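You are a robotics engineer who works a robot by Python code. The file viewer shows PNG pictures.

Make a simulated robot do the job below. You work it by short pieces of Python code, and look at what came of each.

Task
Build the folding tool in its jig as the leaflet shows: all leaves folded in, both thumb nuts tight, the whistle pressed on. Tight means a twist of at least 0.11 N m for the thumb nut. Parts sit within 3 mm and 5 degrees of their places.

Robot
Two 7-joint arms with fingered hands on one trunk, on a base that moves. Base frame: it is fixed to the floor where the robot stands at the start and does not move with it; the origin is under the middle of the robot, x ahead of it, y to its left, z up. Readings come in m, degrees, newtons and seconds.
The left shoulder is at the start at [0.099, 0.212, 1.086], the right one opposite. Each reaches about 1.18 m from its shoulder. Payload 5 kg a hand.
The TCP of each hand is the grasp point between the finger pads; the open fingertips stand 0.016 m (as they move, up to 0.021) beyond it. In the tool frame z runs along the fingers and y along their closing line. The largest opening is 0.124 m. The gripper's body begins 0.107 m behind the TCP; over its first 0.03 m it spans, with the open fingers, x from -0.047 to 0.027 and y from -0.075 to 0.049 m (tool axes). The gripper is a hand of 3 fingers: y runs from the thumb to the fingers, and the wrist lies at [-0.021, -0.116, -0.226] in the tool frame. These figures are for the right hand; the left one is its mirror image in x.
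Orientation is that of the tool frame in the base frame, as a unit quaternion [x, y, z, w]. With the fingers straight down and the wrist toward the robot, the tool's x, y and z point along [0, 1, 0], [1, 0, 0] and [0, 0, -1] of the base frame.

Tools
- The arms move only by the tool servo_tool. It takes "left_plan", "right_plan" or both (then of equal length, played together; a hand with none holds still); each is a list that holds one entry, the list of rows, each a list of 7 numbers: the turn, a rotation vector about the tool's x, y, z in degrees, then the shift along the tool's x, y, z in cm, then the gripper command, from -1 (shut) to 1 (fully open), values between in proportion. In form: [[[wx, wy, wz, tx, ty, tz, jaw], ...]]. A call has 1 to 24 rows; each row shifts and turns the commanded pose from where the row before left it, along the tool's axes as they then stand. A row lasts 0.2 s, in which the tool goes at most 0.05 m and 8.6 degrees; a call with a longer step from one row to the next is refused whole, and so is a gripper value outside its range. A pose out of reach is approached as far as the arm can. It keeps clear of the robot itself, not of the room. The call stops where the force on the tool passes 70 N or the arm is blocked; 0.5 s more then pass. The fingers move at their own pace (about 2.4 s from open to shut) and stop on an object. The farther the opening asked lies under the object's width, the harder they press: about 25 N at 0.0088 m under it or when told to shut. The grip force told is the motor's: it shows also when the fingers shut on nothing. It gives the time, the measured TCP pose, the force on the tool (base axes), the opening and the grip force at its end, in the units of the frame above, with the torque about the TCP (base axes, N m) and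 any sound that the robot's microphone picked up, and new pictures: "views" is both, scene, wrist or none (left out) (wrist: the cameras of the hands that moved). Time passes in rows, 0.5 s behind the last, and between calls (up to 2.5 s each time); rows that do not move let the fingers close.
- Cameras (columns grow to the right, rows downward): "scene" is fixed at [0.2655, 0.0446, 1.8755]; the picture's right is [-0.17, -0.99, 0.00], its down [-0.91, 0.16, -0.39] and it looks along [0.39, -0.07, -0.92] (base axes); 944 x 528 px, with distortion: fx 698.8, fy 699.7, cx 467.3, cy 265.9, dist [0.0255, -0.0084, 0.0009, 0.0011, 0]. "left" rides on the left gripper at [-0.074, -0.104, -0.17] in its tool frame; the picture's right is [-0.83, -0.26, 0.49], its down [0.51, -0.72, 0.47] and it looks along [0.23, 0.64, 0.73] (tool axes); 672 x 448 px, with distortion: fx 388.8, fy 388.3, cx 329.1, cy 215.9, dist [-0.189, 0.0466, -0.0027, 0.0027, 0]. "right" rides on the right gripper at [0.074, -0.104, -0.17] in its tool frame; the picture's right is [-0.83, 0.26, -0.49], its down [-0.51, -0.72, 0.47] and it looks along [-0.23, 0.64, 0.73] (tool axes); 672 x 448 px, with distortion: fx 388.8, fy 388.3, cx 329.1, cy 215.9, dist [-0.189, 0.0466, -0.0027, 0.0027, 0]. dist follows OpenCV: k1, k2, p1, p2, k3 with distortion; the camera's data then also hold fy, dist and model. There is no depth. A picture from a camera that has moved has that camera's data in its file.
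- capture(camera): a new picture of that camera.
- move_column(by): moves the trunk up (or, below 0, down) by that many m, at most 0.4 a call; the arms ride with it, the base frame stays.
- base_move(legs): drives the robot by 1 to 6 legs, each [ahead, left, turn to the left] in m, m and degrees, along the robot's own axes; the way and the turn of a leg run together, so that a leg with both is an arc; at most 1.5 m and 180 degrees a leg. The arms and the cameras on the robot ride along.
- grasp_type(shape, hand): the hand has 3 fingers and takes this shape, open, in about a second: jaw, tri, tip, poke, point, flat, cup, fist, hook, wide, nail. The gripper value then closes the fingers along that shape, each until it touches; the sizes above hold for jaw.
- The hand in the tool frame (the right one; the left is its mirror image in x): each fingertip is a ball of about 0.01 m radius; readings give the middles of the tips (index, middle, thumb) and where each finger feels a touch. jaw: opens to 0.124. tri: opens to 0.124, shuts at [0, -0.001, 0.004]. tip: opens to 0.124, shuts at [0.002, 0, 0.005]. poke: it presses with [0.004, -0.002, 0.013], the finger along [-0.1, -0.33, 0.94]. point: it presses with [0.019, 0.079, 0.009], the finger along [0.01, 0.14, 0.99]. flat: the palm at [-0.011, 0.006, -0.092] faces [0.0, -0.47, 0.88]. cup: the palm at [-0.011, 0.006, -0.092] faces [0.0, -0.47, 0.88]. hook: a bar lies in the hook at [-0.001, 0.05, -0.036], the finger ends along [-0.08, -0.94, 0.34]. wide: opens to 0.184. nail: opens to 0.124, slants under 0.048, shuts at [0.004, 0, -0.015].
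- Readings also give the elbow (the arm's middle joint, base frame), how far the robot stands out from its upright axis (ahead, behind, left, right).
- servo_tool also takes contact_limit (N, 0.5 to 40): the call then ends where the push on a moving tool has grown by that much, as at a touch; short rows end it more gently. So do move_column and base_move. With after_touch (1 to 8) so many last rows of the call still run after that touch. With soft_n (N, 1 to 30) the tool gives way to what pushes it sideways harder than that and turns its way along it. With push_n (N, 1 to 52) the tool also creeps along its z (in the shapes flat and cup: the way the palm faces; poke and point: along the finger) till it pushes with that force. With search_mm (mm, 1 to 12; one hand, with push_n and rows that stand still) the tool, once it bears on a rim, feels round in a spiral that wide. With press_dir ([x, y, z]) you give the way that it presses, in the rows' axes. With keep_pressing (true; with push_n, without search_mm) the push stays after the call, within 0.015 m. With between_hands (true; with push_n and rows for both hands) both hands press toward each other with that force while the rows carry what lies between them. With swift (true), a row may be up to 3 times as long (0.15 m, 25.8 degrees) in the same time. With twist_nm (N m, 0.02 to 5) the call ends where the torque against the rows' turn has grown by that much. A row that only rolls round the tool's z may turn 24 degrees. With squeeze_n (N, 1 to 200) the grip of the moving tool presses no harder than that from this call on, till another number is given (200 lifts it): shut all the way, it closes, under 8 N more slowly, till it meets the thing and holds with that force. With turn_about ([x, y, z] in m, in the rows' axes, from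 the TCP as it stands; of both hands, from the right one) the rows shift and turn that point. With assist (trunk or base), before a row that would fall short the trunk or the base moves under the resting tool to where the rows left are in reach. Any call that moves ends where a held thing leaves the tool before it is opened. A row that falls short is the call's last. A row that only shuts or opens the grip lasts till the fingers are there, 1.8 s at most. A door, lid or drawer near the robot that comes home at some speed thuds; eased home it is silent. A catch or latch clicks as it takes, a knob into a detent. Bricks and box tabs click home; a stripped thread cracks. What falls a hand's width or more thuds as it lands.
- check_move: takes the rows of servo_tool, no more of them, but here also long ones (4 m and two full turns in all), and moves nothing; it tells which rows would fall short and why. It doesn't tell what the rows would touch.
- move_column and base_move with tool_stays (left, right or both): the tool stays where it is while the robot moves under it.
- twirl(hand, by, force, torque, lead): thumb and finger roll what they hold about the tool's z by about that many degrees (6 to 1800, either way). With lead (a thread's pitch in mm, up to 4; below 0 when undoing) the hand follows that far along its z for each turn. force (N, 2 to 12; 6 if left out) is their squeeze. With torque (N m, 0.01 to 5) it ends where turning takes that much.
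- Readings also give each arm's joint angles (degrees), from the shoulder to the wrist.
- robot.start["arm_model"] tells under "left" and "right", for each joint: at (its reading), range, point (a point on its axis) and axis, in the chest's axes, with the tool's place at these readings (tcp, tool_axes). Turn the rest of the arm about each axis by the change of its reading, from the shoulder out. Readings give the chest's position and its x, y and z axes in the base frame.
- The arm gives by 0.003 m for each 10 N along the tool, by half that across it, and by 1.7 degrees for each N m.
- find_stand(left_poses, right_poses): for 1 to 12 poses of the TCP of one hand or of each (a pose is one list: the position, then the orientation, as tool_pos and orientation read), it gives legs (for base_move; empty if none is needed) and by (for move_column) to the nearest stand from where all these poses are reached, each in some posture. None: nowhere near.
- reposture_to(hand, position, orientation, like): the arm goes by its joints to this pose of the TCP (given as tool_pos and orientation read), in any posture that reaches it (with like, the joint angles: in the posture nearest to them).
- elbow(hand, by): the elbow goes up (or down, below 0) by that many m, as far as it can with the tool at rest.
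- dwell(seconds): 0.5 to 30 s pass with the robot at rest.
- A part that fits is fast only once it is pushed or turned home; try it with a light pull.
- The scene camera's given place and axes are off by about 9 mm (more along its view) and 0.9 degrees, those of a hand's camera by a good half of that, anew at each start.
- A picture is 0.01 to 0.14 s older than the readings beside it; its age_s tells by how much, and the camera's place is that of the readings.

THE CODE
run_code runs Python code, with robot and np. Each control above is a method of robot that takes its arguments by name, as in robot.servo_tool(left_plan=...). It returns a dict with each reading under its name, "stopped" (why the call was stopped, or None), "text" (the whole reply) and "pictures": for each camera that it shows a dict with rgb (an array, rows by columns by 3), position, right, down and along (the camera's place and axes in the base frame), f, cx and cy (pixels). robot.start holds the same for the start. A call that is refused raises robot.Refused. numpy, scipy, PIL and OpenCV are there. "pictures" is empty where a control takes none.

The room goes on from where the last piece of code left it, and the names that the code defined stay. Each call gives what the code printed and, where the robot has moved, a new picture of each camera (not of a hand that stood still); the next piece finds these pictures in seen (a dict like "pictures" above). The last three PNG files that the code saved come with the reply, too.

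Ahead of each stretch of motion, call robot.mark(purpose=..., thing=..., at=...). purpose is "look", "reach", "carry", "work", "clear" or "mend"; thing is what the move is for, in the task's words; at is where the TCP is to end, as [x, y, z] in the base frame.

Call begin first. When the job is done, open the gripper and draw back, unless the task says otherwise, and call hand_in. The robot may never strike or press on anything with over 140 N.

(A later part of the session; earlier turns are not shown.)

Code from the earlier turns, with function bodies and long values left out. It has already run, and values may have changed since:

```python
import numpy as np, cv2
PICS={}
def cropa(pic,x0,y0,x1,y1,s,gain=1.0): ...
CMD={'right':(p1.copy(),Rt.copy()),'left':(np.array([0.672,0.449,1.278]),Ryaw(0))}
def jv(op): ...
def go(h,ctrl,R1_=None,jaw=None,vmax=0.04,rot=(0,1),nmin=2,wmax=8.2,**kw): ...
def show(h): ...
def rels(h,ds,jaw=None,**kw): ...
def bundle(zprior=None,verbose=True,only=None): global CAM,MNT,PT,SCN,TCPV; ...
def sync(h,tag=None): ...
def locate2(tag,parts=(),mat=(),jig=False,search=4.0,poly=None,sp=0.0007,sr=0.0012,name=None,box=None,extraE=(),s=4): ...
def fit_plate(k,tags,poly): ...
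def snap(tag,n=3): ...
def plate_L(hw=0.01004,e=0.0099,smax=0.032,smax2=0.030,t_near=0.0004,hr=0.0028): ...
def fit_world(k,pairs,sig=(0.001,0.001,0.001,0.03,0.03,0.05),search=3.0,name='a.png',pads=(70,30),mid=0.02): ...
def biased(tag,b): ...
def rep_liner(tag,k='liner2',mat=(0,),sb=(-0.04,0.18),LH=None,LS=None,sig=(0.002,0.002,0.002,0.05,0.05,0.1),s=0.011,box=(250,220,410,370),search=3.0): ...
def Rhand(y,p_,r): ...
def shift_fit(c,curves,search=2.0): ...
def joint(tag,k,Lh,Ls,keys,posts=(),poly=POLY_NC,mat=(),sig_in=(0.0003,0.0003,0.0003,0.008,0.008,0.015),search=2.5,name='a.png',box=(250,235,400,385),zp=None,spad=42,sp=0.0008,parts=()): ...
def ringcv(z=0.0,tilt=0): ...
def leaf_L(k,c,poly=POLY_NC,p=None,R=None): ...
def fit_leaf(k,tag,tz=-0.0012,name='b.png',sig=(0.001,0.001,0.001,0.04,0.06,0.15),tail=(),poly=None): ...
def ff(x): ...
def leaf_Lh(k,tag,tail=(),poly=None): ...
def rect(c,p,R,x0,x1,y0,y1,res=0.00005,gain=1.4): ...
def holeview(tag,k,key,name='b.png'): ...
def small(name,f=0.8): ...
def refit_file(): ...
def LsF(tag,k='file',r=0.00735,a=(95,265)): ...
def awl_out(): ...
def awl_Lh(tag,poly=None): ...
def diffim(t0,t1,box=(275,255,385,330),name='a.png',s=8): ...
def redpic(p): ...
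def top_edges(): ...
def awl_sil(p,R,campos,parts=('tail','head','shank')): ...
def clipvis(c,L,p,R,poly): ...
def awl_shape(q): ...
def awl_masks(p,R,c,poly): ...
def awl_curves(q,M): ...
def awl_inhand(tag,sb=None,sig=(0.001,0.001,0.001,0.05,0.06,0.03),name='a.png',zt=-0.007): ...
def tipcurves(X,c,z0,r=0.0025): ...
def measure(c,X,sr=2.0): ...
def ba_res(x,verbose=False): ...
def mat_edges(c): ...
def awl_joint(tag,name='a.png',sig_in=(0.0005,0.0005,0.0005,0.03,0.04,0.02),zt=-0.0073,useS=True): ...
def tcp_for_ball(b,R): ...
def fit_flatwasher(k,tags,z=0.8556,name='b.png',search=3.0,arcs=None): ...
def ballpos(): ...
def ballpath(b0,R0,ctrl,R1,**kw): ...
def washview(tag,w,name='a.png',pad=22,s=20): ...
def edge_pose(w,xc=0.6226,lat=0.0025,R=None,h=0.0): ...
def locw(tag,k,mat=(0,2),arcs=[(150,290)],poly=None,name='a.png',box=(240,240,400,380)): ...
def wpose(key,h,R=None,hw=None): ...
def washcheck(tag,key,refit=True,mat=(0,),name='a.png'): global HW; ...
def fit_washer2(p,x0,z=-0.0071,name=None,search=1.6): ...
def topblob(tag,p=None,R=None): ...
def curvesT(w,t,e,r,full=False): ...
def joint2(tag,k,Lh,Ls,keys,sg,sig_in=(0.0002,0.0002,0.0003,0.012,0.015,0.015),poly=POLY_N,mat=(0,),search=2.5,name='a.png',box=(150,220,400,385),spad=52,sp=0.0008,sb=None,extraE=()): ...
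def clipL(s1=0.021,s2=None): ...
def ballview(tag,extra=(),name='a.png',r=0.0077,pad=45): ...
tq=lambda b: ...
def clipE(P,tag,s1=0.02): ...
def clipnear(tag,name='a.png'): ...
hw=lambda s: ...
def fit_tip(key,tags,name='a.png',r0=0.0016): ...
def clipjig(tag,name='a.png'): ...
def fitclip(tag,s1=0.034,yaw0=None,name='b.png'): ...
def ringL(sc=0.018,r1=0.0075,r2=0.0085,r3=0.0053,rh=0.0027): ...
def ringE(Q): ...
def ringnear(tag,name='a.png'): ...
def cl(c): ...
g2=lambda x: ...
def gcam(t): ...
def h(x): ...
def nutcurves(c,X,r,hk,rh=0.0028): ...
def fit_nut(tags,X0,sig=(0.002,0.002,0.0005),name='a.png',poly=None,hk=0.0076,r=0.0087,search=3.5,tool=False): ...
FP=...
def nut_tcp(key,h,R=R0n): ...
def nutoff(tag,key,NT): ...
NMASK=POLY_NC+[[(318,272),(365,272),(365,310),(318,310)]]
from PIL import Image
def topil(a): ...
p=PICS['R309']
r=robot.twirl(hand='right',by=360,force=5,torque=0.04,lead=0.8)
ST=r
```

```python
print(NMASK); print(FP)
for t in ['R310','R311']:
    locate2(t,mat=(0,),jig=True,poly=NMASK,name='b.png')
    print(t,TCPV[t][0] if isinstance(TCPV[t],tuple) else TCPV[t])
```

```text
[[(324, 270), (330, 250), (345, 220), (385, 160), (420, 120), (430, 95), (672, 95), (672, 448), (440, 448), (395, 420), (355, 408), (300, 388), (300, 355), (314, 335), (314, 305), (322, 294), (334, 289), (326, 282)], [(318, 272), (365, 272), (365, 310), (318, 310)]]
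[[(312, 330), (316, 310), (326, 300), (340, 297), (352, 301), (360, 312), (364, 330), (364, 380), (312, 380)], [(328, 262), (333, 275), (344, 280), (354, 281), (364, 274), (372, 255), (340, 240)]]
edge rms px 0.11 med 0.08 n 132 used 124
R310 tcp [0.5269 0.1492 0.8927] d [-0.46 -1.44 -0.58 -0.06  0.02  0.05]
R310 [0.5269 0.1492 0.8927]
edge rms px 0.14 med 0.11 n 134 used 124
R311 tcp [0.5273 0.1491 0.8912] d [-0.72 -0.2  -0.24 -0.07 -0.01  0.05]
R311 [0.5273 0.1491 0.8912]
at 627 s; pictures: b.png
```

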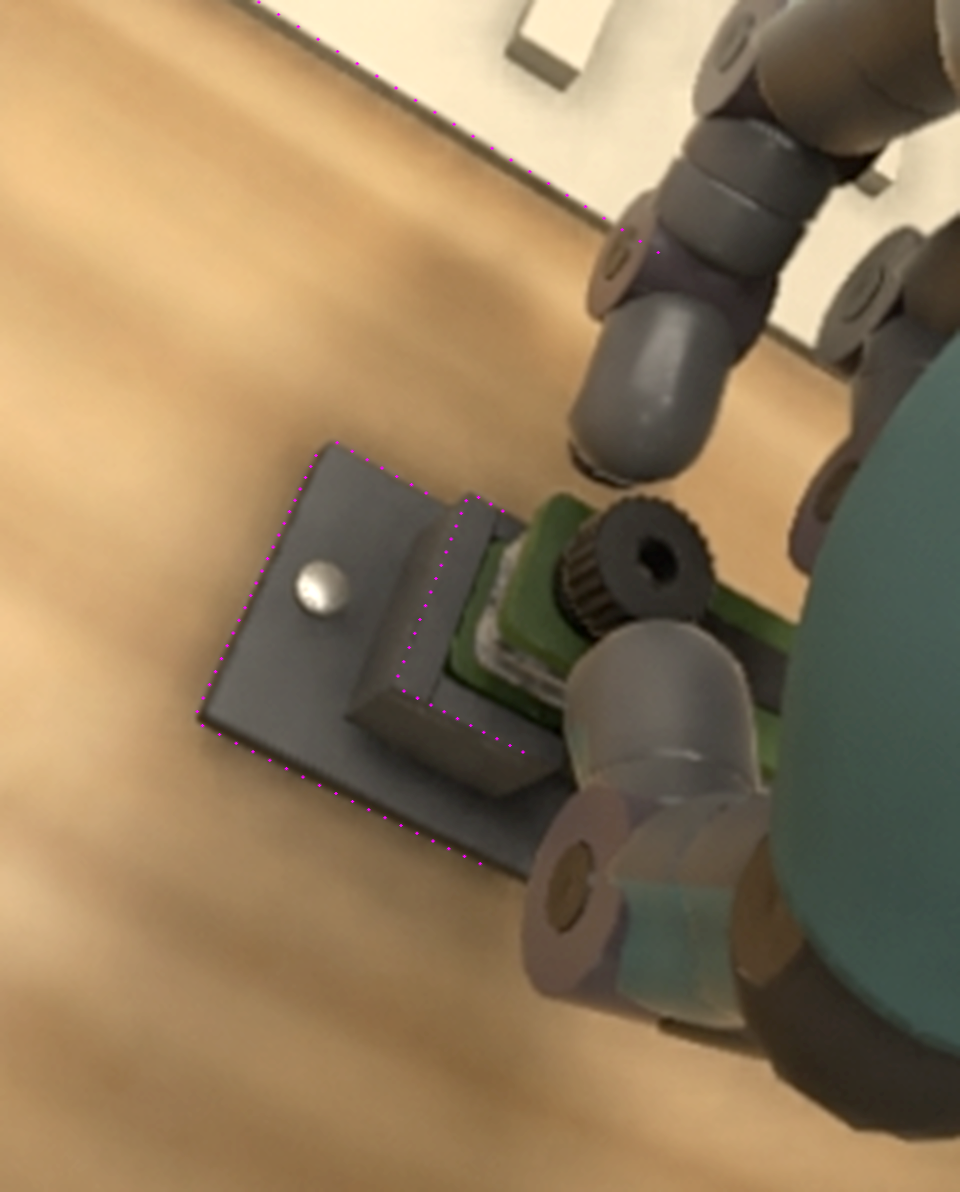

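```python
FP2=[[(312,330),(318,312),(330,305),(345,303),(358,308),(368,320),(372,345),(364,380),(312,380)],[(320,255),(323,268),(335,273),(348,271),(358,262),(365,245),(340,230)]]
for t,pl in [('R308',FP),('R310',FP),('R311',FP2)]:
    X=fit_nut([t],[0.5267,0.1524,0.9080],sig=(0.00002,0.00002,0.003),poly=pl,name='a.png')
    X2=fit_nut([t],[0.5267,0.1524,0.9080],sig=(0.0006,0.0003,0.003),poly=pl,name='b.png')
    print(t,X,X2)
```

```text
edge rms px 0.30 med 0.21 n 36 used 33
edge rms px 0.29 med 0.22 n 36 used 32
R308 [0.5267 0.1524 0.9082] [0.5264 0.1525 0.9085]
edge rms px 0.26 med 0.17 n 35 used 31
edge rms px 0.23 med 0.15 n 35 used 29
R310 [0.5267 0.1524 0.9083] [0.5267 0.1524 0.9083]
edge rms px 0.30 med 0.27 n 49 used 41
edge rms px 0.25 med 0.17 n 49 used 46
R311 [0.5267 0.1524 0.9071] [0.5273 0.1527 0.9068]
at 627 s; pictures: a.png, b.png
```

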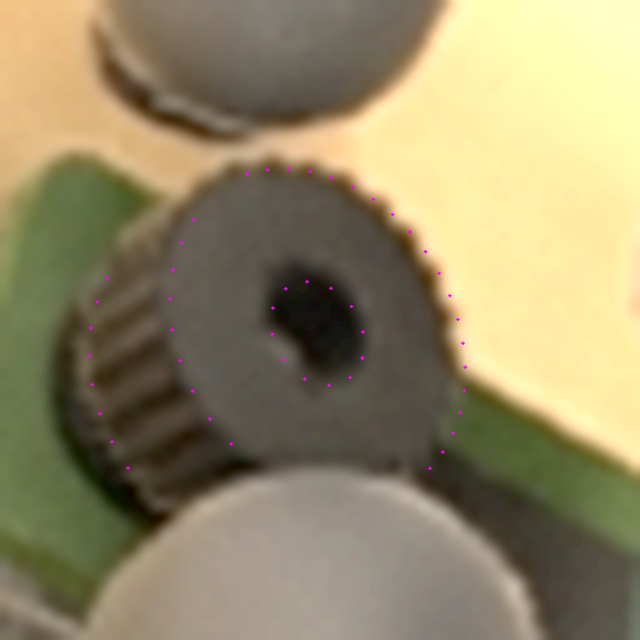

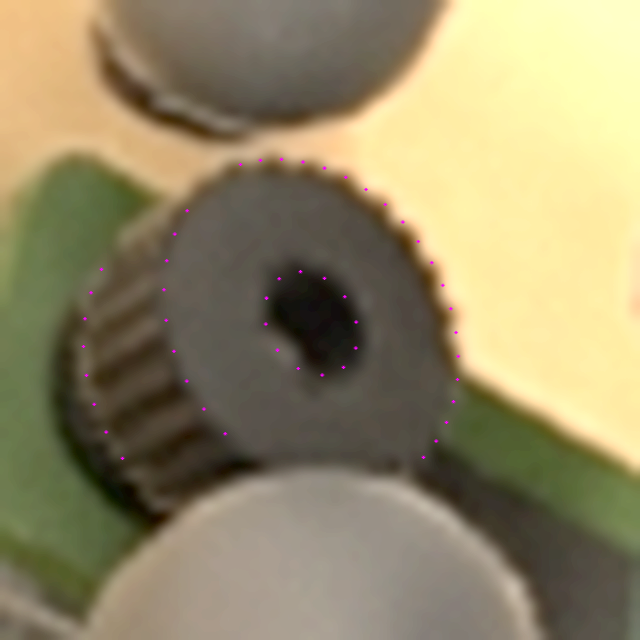

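```python
r=robot.twirl(hand='right',by=720,force=5,torque=0.04,lead=0.4)
ST=r
print('\n'.join(l for l in r['text'].split('\n') if not l.startswith('left')))
snap('R312')
diffim('R311','R312',box=(285,255,395,340))
locate2('R312',mat=(0,),jig=True,poly=NMASK,name=None)
print(fit_nut(['R312'],[0.5267,0.1524,0.9060],sig=(0.0006,0.0003,0.003),poly=FP2,name='b.png'))
```

```text
t: 667.3
right_tool_pos: [0.528, 0.1494, 0.8907]
right_orientation: [0.707, 0.707, -0.001, -0.002]
right_contact_force: [-0.3, -1.4, -0.6]
right_mean force: [-0.2, -0.28, 0.09]
right_ft_torque: [-0.01, 0.01, -0.04]
right_opening: 0.0175
right_gripper_force: 0.0
right_shape: nail
right_fingertips: [[0.0123, 0.0193, -0.0138], [-0.0131, -0.0036, -0.0584], [-0.0023, -0.0185, -0.017]]
right_joint angles: [122.3, 30.3, -99.6, 122.7, 48.8, -85.0, 97.0]
right_elbow: [0.3963, -0.3129, 1.181]
trunk travel left (down, up): [-0.374, 0.189]
robot x, y, heading: [-0.1164, 0.1124, 0.0]
stands out: [0.883, 0.279, 0.592, 0.501]
chest position: [-0.0517, 0.1117, 1.1899]
chest axes: [[0.8548, 0.0001, -0.519], [-0.0001, 1.0, 0.0], [0.519, 0.0, 0.8548]]
fingers rolled: 717.0
strokes: 19
edge rms px 0.14 med 0.10 n 133 used 120
R312 tcp [0.5273 0.1491 0.8904] d [-0.7  -0.28 -0.33 -0.07 -0.01  0.07]
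edge rms px 0.21 med 0.18 n 49 used 42
[0.5273 0.1528 0.9051]
at 667 s; pictures: scene, a.png, b.png
```

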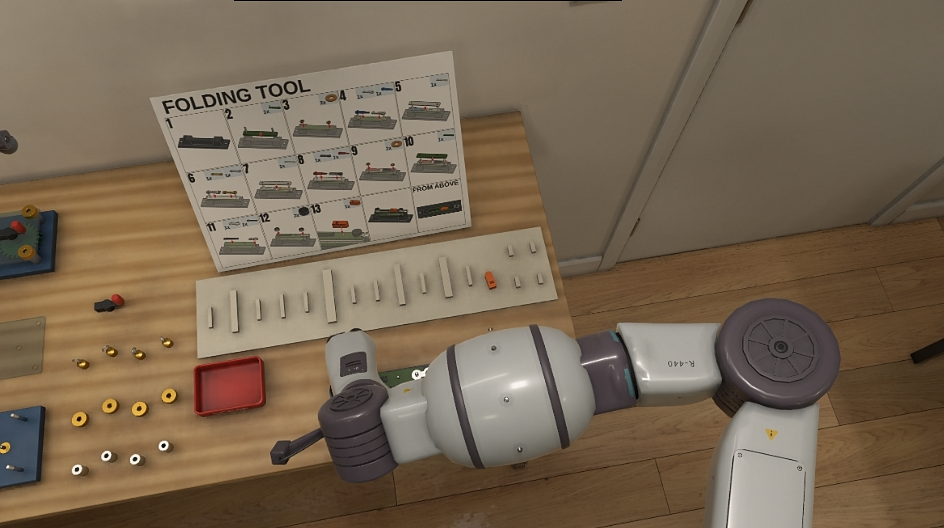

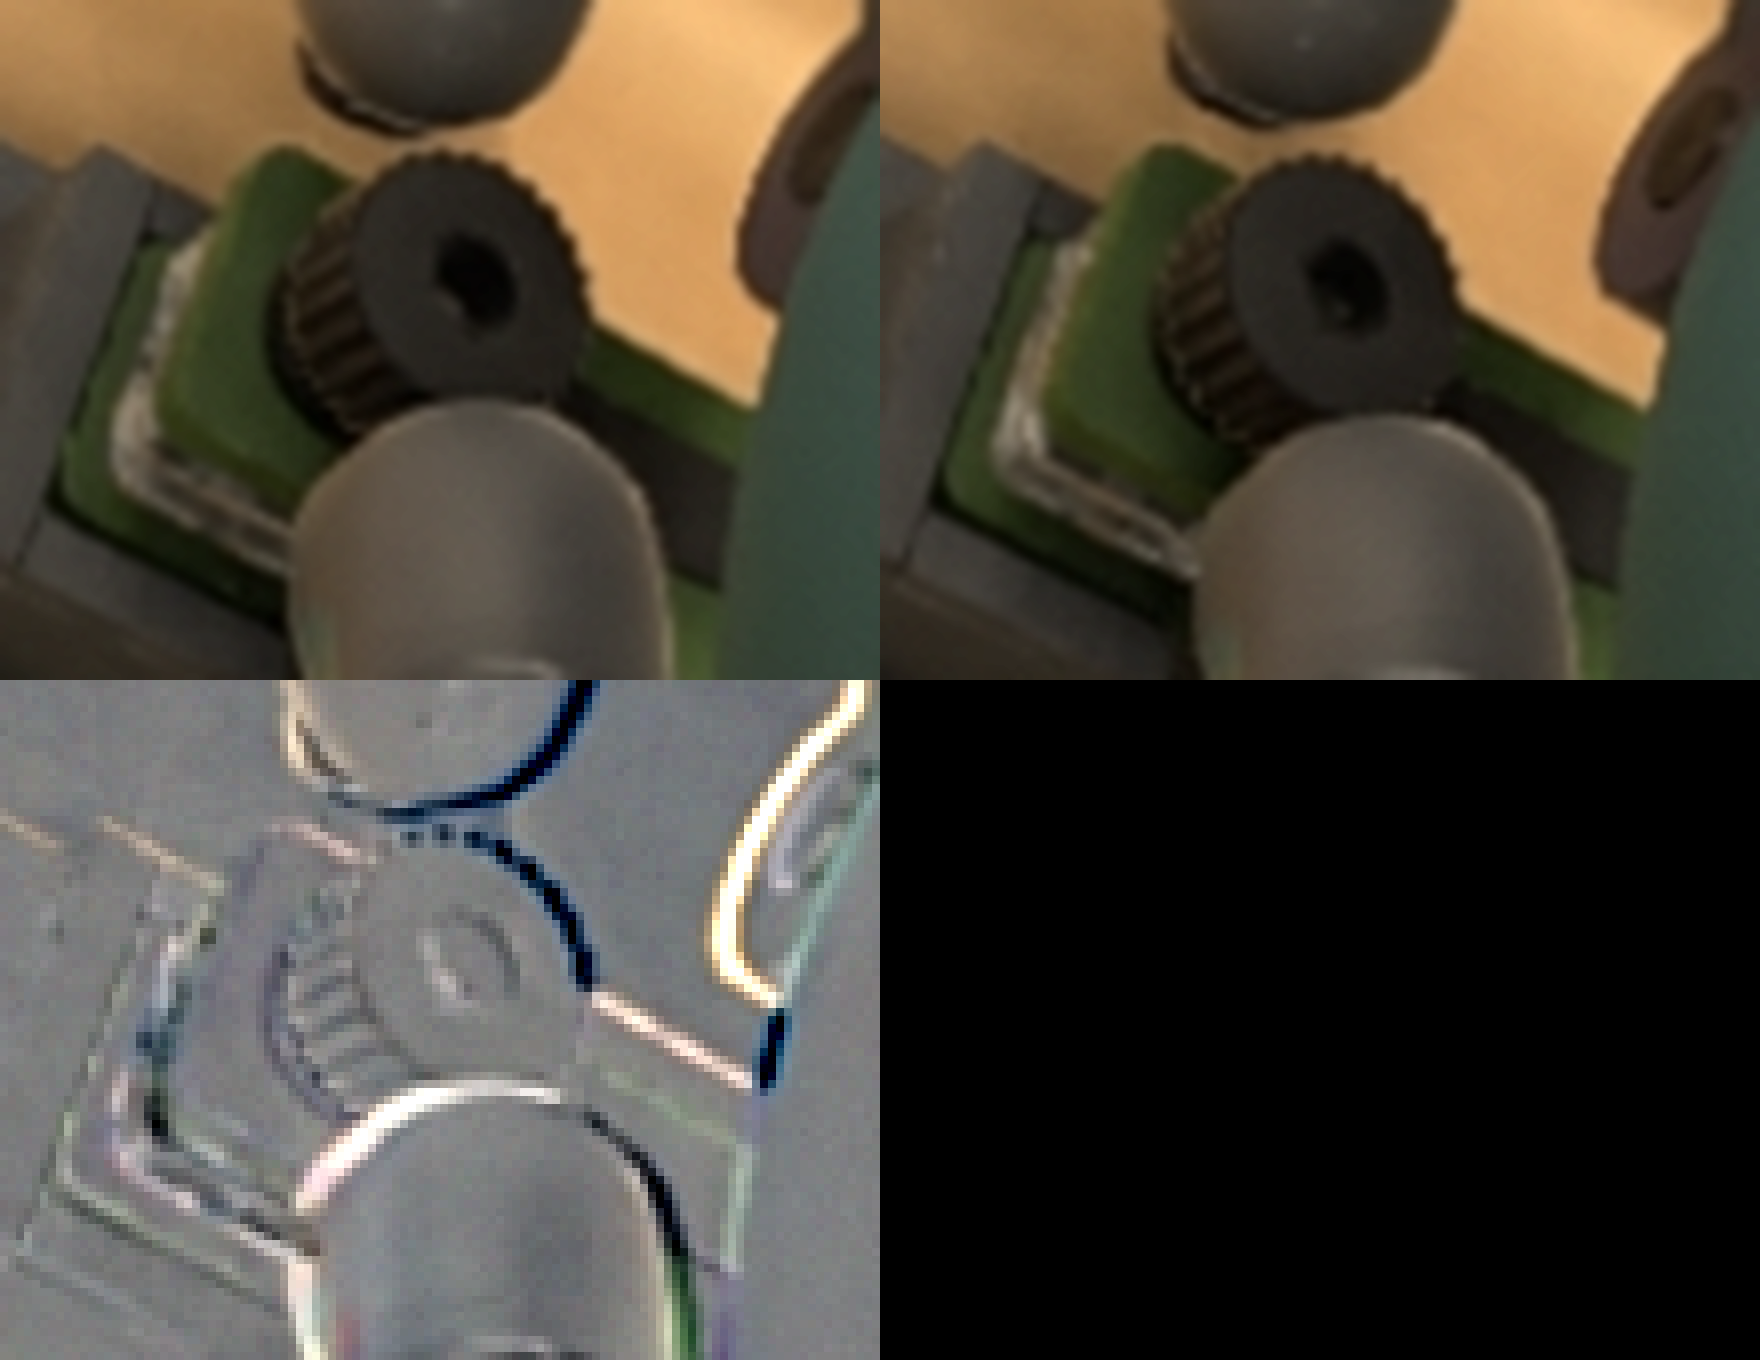

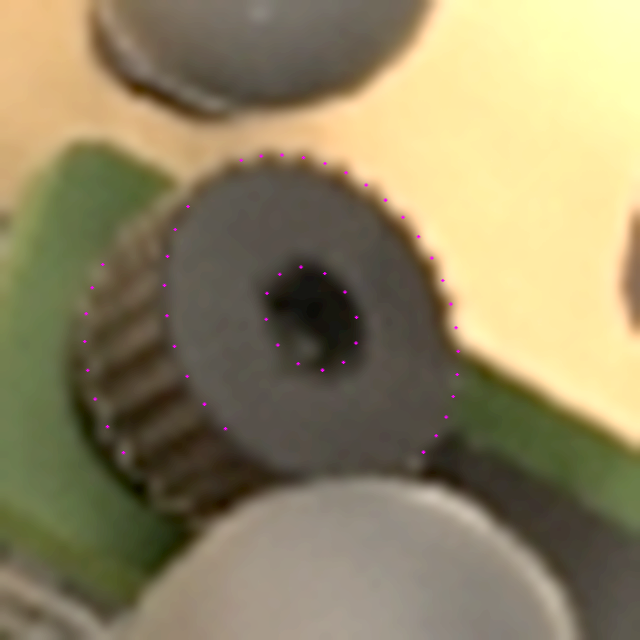

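```python
r=robot.twirl(hand='right',by=360,force=6,torque=0.04,lead=0.1)
ST=r
def rt(r): print('\n'.join(l for l in r['text'].split('\n') if not l.startswith(('left','trunk','robot','stands','chest','right_elbow'))))
rt(r)
snap('R313')
diffim('R312','R313',box=(285,255,395,340))
locate2('R313',mat=(0,),jig=True,poly=NMASK,name=None)
print(fit_nut(['R313'],[0.5267,0.1524,0.9050],sig=(0.0006,0.0003,0.003),poly=FP2,name=None))
```

```text
t: 689.8
right_tool_pos: [0.528, 0.1494, 0.8907]
right_orientation: [0.707, 0.707, -0.001, -0.002]
right_contact_force: [-0.4, -0.1, 0.2]
right_mean force: [-0.58, -0.48, 0.06]
right_ft_torque: [-0.04, -0.01, 0.0]
right_opening: 0.0157
right_gripper_force: 0.0
right_shape: nail
right_fingertips: [[0.0119, 0.0183, -0.0131], [-0.0133, -0.004, -0.0608], [-0.0042, -0.0186, -0.0172]]
right_joint angles: [122.3, 30.3, -99.6, 122.7, 48.8, -85.0, 97.0]
fingers rolled: 358.0
strokes: 10
edge rms px 0.13 med 0.11 n 133 used 120
R313 tcp [0.5272 0.1491 0.8904] d [-0.75 -0.27 -0.31 -0.08 -0.01  0.07]
edge rms px 0.23 med 0.18 n 49 used 45
[0.5272 0.1526 0.9044]
at 690 s; pictures: scene, a.png
```

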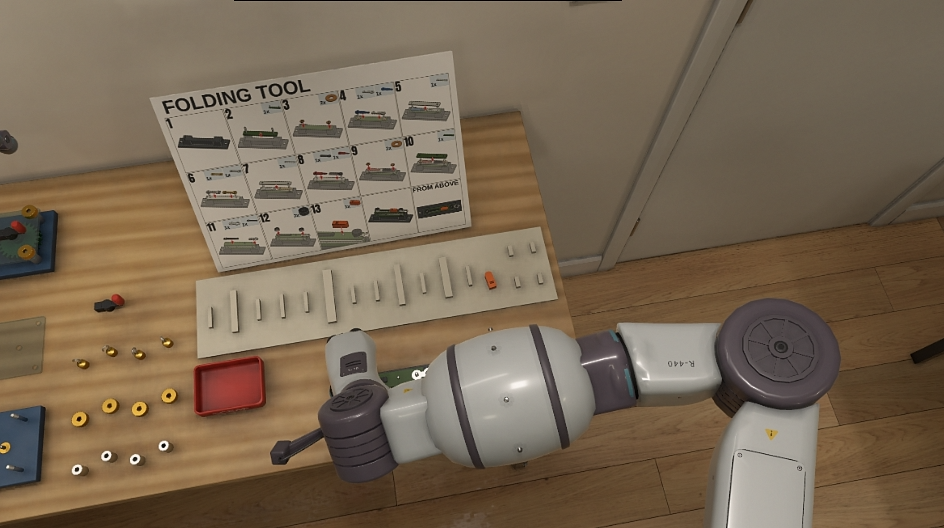

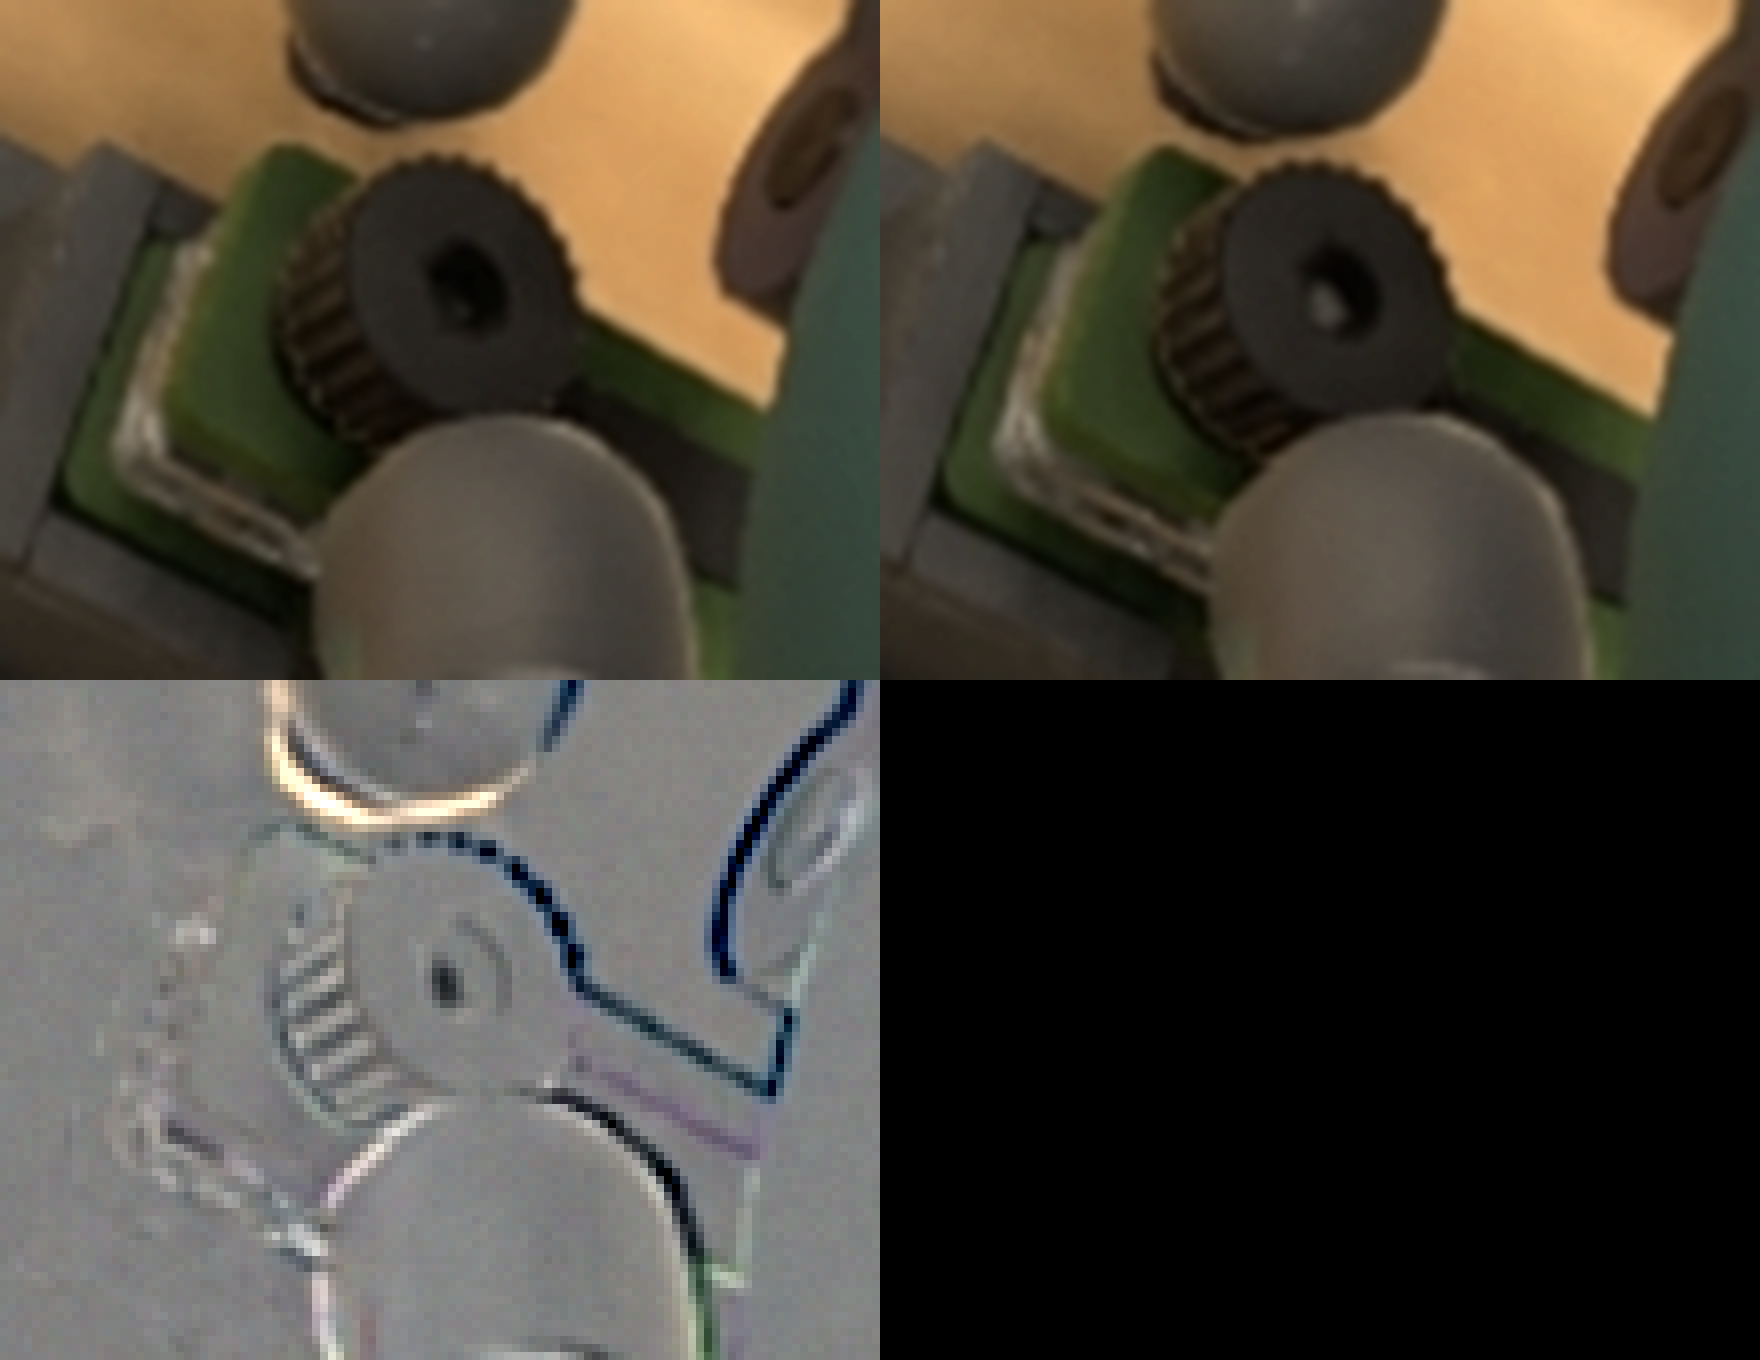

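```python
r=robot.twirl(hand='right',by=360,force=6,torque=0.04,lead=0.1)
ST=r
rt(r)
snap('R314')
diffim('R313','R314',box=(285,255,395,340))
locate2('R314',mat=(0,),jig=True,poly=NMASK,name=None)
print(fit_nut(['R314'],[0.5267,0.1524,0.9040],sig=(0.0006,0.0003,0.003),poly=FP2,name=None))
```

```text
t: 694.8
right_tool_pos: [0.528, 0.1494, 0.8907]
right_orientation: [0.707, 0.707, -0.001, -0.002]
right_contact_force: [-0.2, 0.3, -0.1]
right_mean force: [-0.61, -0.34, -0.02]
right_ft_torque: [0.0, -0.02, -0.02]
right_opening: 0.0204
right_gripper_force: 0.1
right_shape: nail
right_fingertips: [[0.0052, 0.0193, -0.0137], [-0.0131, -0.0047, -0.0618], [0.0028, -0.0204, -0.0175]]
right_joint angles: [122.3, 30.3, -99.6, 122.7, 48.8, -85.0, 97.0]
fingers rolled: 39.0
strokes: 1
stopped: the twist at the wrist rose to the torque asked for
edge rms px 0.13 med 0.10 n 133 used 125
R314 tcp [0.5273 0.1491 0.8904] d [-0.73 -0.32 -0.34 -0.08 -0.01  0.07]
edge rms px 0.22 med 0.18 n 48 used 42
[0.5273 0.1526 0.9042]
at 695 s; pictures: scene, right, a.png
```

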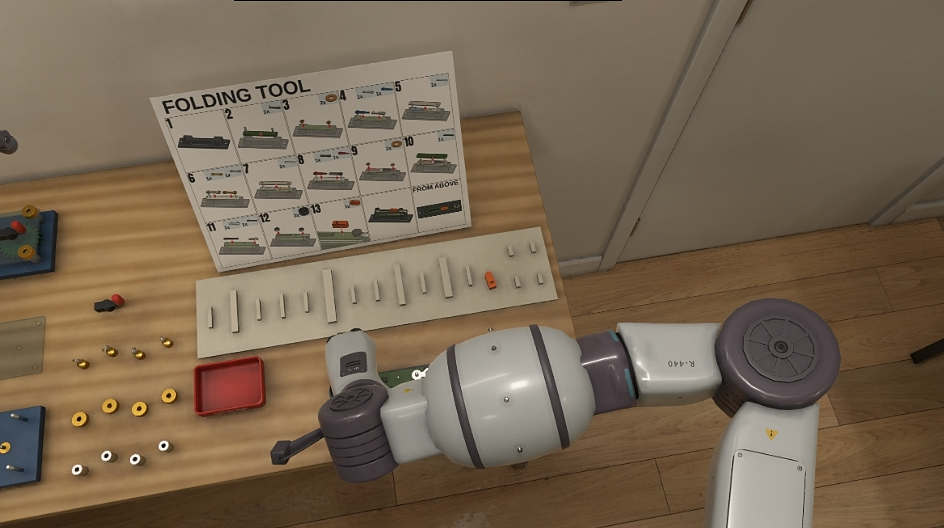

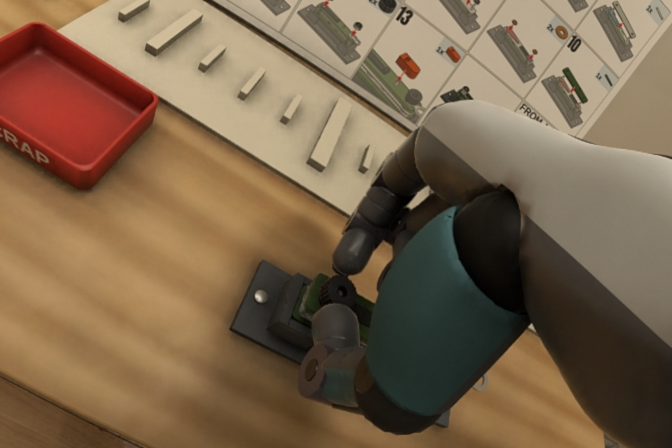

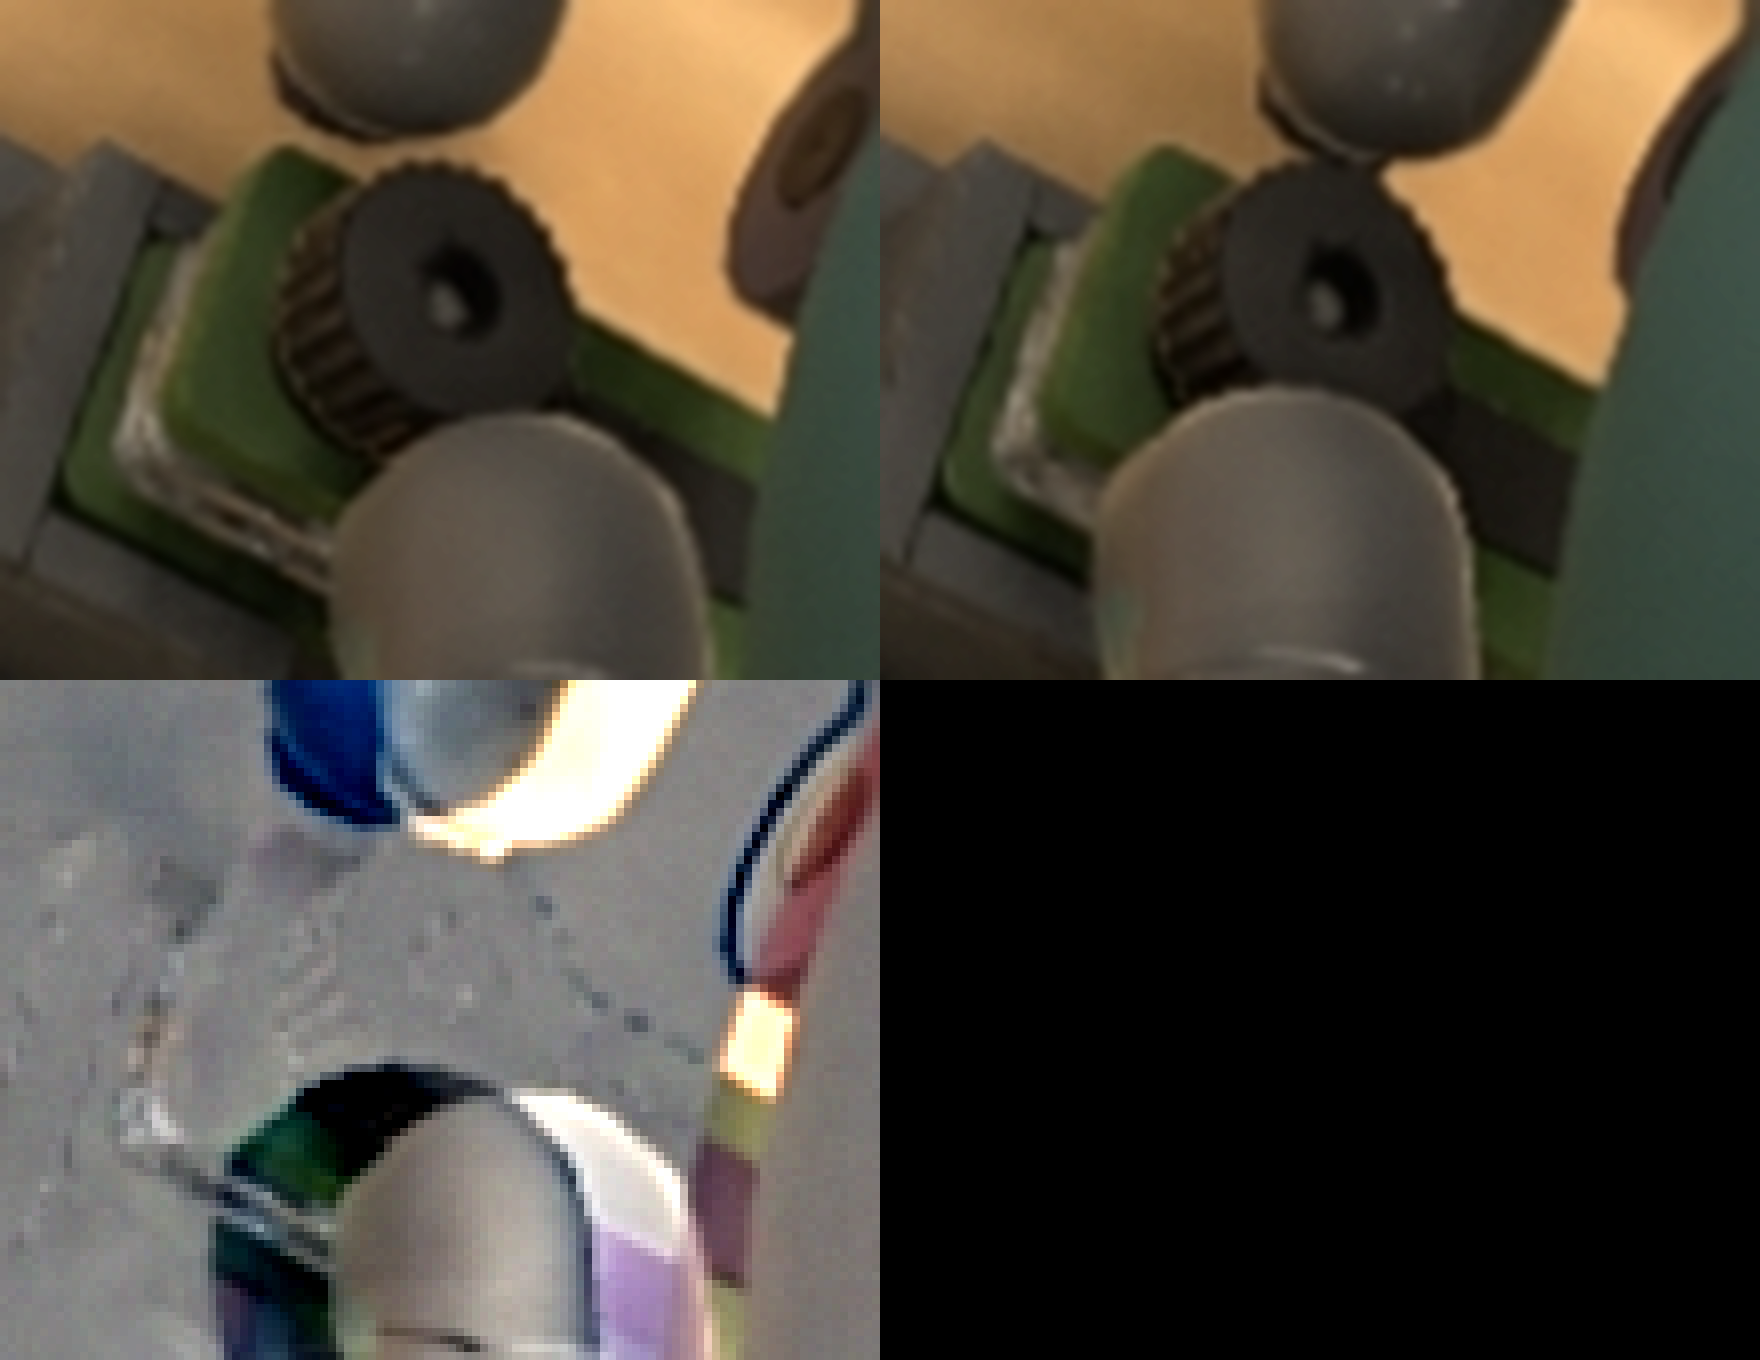

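```python
PC=np.array([0.004,-0.0007,-0.0155])
def tight_pose(axis,yaw,pitch=-5):
    R=Rhand(yaw,pitch,0); return np.array(axis)-R@PC,R
AXL=np.array([0.5278,0.1529,0.9060])
p,R=tight_pose(AXL,20)
for nm,v in [('index nail',(0.005,0.009,-0.004)),('thumb nail',(0.003,-0.009,-0.0058)),('iball',(0.005,0.017,-0.0142)),('tball',(0.003,-0.018,-0.0174)),('DIP',(0.005,0.032,-0.007))]:
    print(nm,p+R@np.array(v))
print(p)
```

```text
index nail [0.5375 0.1575 0.8954]
thumb nail [0.5212 0.1494 0.8956]
iball [0.5441 0.1599 0.9062]
tball [0.5118 0.146  0.9064]
DIP [0.5588 0.1652 0.9004]
[0.5311 0.1498 0.8906]
at 695 s; pictures: none, as the robot has not moved
```

```python
AXL=np.array([0.5278,0.1529,0.9062])
p,R=tight_pose(AXL,20,-4)
robot.mark(purpose='work',thing='thumb nut',at=list(map(float,p)))
sync('right')
go('right',p,R,jaw=jv(0.021),nmin=4)
show('right')
snap('R315')
locate2('R315',mat=(0,),jig=True,poly=NMASK,name=None)
print('pinch centre visual',TCPV['R315'][0]+TCPV['R315'][1]@PC)
topil(cropa(PICS['R315'],280,240,410,350,8,gain=1.5)).save('a.png')
```

```text
t 696.1 right [0.5295 0.1488 0.8905] -cmd mm [-1.3 -0.9 -0.3] ypr [19.89 -3.82 -0.26] F [1.0, -0.2, -0.3] T [-0.02, 0.0, -0.02] open 0.0213 grip 0.1
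   q [123.5, 35.5, -101.7, 125.0, 44.3, -69.8, 80.7] elbow [0.3753, -0.3516, 1.1851] tips [[0.0057, 0.0203, -0.0145], [-0.0137, -0.0039, -0.057], [0.0028, -0.0204, -0.0175]]
    ["right joints allow a turn about the tool's z of: [100.0, -230.0]"]
edge rms px 0.17 med 0.10 n 151 used 127
R315 tcp [0.5302 0.1488 0.8904] d [ 0.73  0.   -0.07 -0.01  0.03 -0.01]
pinch centre visual [0.5272 0.152  0.9058]
at 696 s; pictures: scene, right, a.png
```

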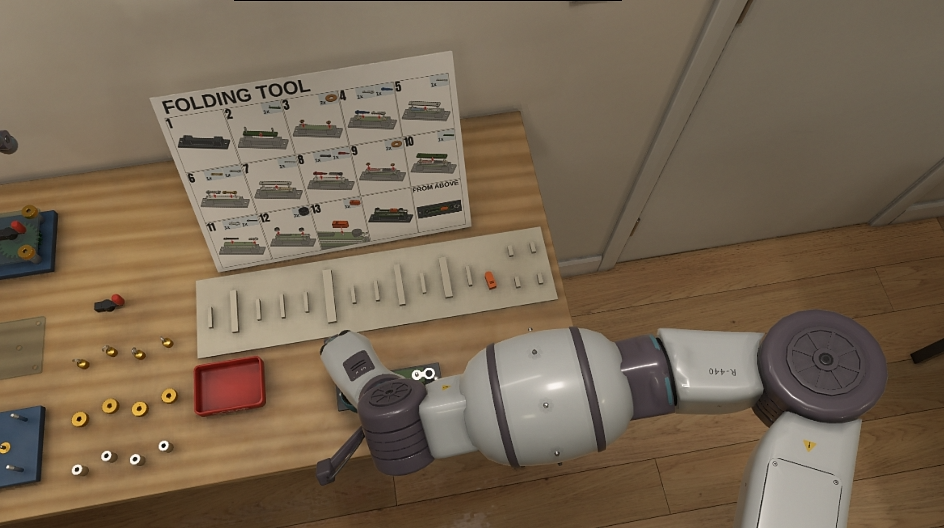

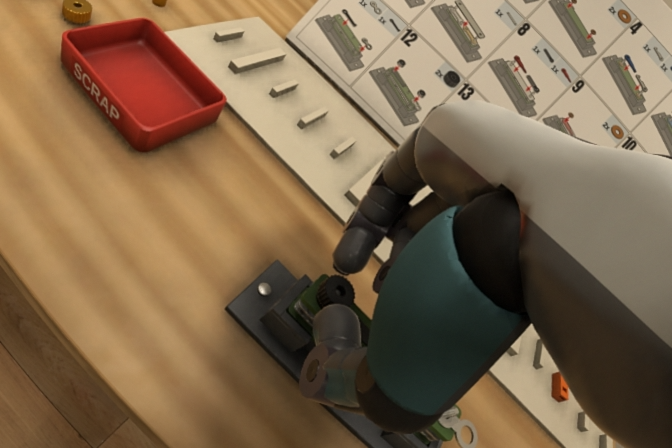

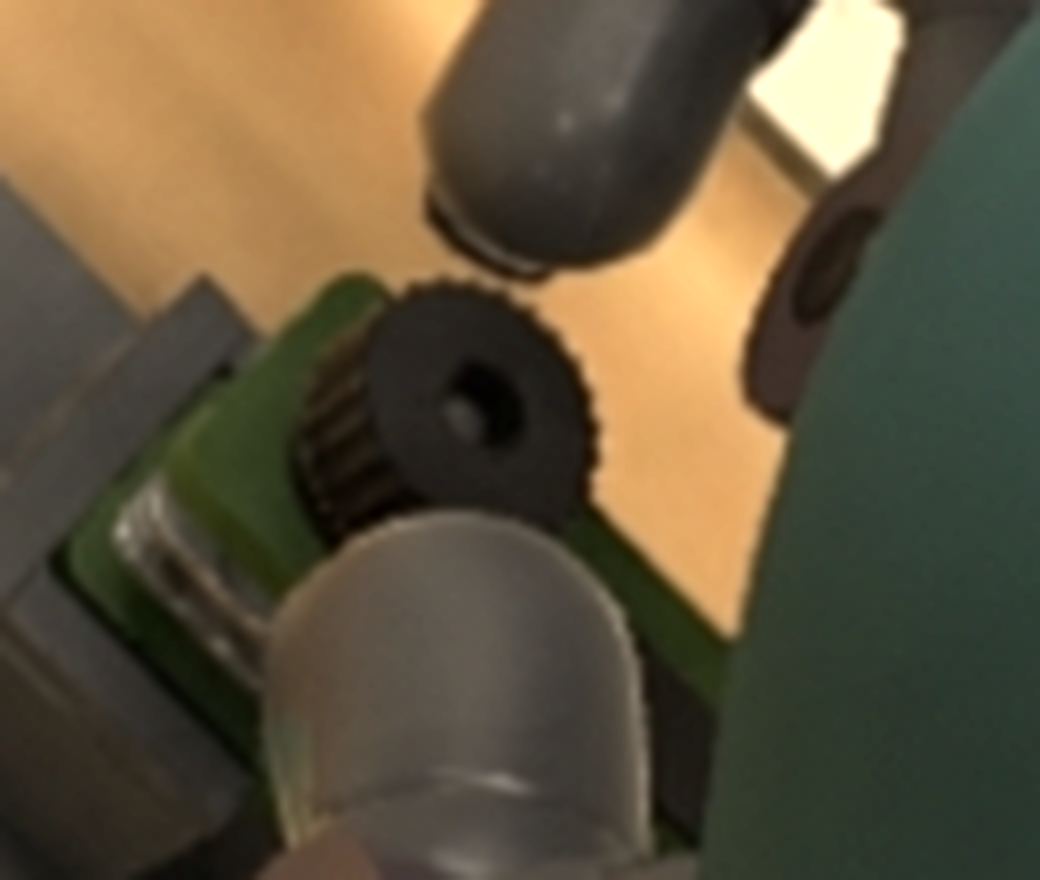

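```python
rels('right',[[0,0,0]]*4,jaw=-1,squeeze_n=20)
show('right'); rt(ST)
snap('R316')
diffim('R315','R316',box=(285,255,395,340))
```

```text
t 697.8 right [0.5294 0.1492 0.8909] -cmd mm [-1.4 -0.5  0.1] ypr [19.73 -3.95 -0.03] F [-0.2, 0.0, 1.5] T [0.03, -0.03, 0.0] open 0.0092 grip 20.4
   q [123.4, 35.5, -101.6, 125.0, 44.3, -69.9, 80.9] elbow [0.3765, -0.3492, 1.184] tips [[0.0061, 0.0137, -0.0148], [-0.0137, -0.0052, -0.0685], [0.0029, -0.0173, -0.0176]]
    ['left_mean force: [0.07, 0.11, -0.17]', 'right_mean force: [-0.15, 0.07, 0.54]', 'right_touch: [[0.0041, 0.0069, -0.012], -, [0.0025, -0.0094, -0.0146]]', "right joints allow a turn about the tool's z of: [100.0, -230.0]"]
t: 697.8
right_tool_pos: [0.5294, 0.1492, 0.8909]
right_orientation: [0.575, 0.817, 0.028, 0.02]
right_contact_force: [-0.2, 0.0, 1.5]
right_mean force: [-0.15, 0.07, 0.54]
right_ft_torque: [0.03, -0.03, 0.0]
right_opening: 0.0092
right_gripper_force: 20.4
right_shape: nail
right_fingertips: [[0.0061, 0.0137, -0.0148], [-0.0137, -0.0052, -0.0685], [0.0029, -0.0173, -0.0176]]
right_touch: [[0.0041, 0.0069, -0.012], -, [0.0025, -0.0094, -0.0146]]
right_joint angles: [123.4, 35.5, -101.6, 125.0, 44.3, -69.9, 80.9]
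right joints allow a turn about the tool's z of: [100.0, -230.0]
at 698 s; pictures: scene, right, a.png
```

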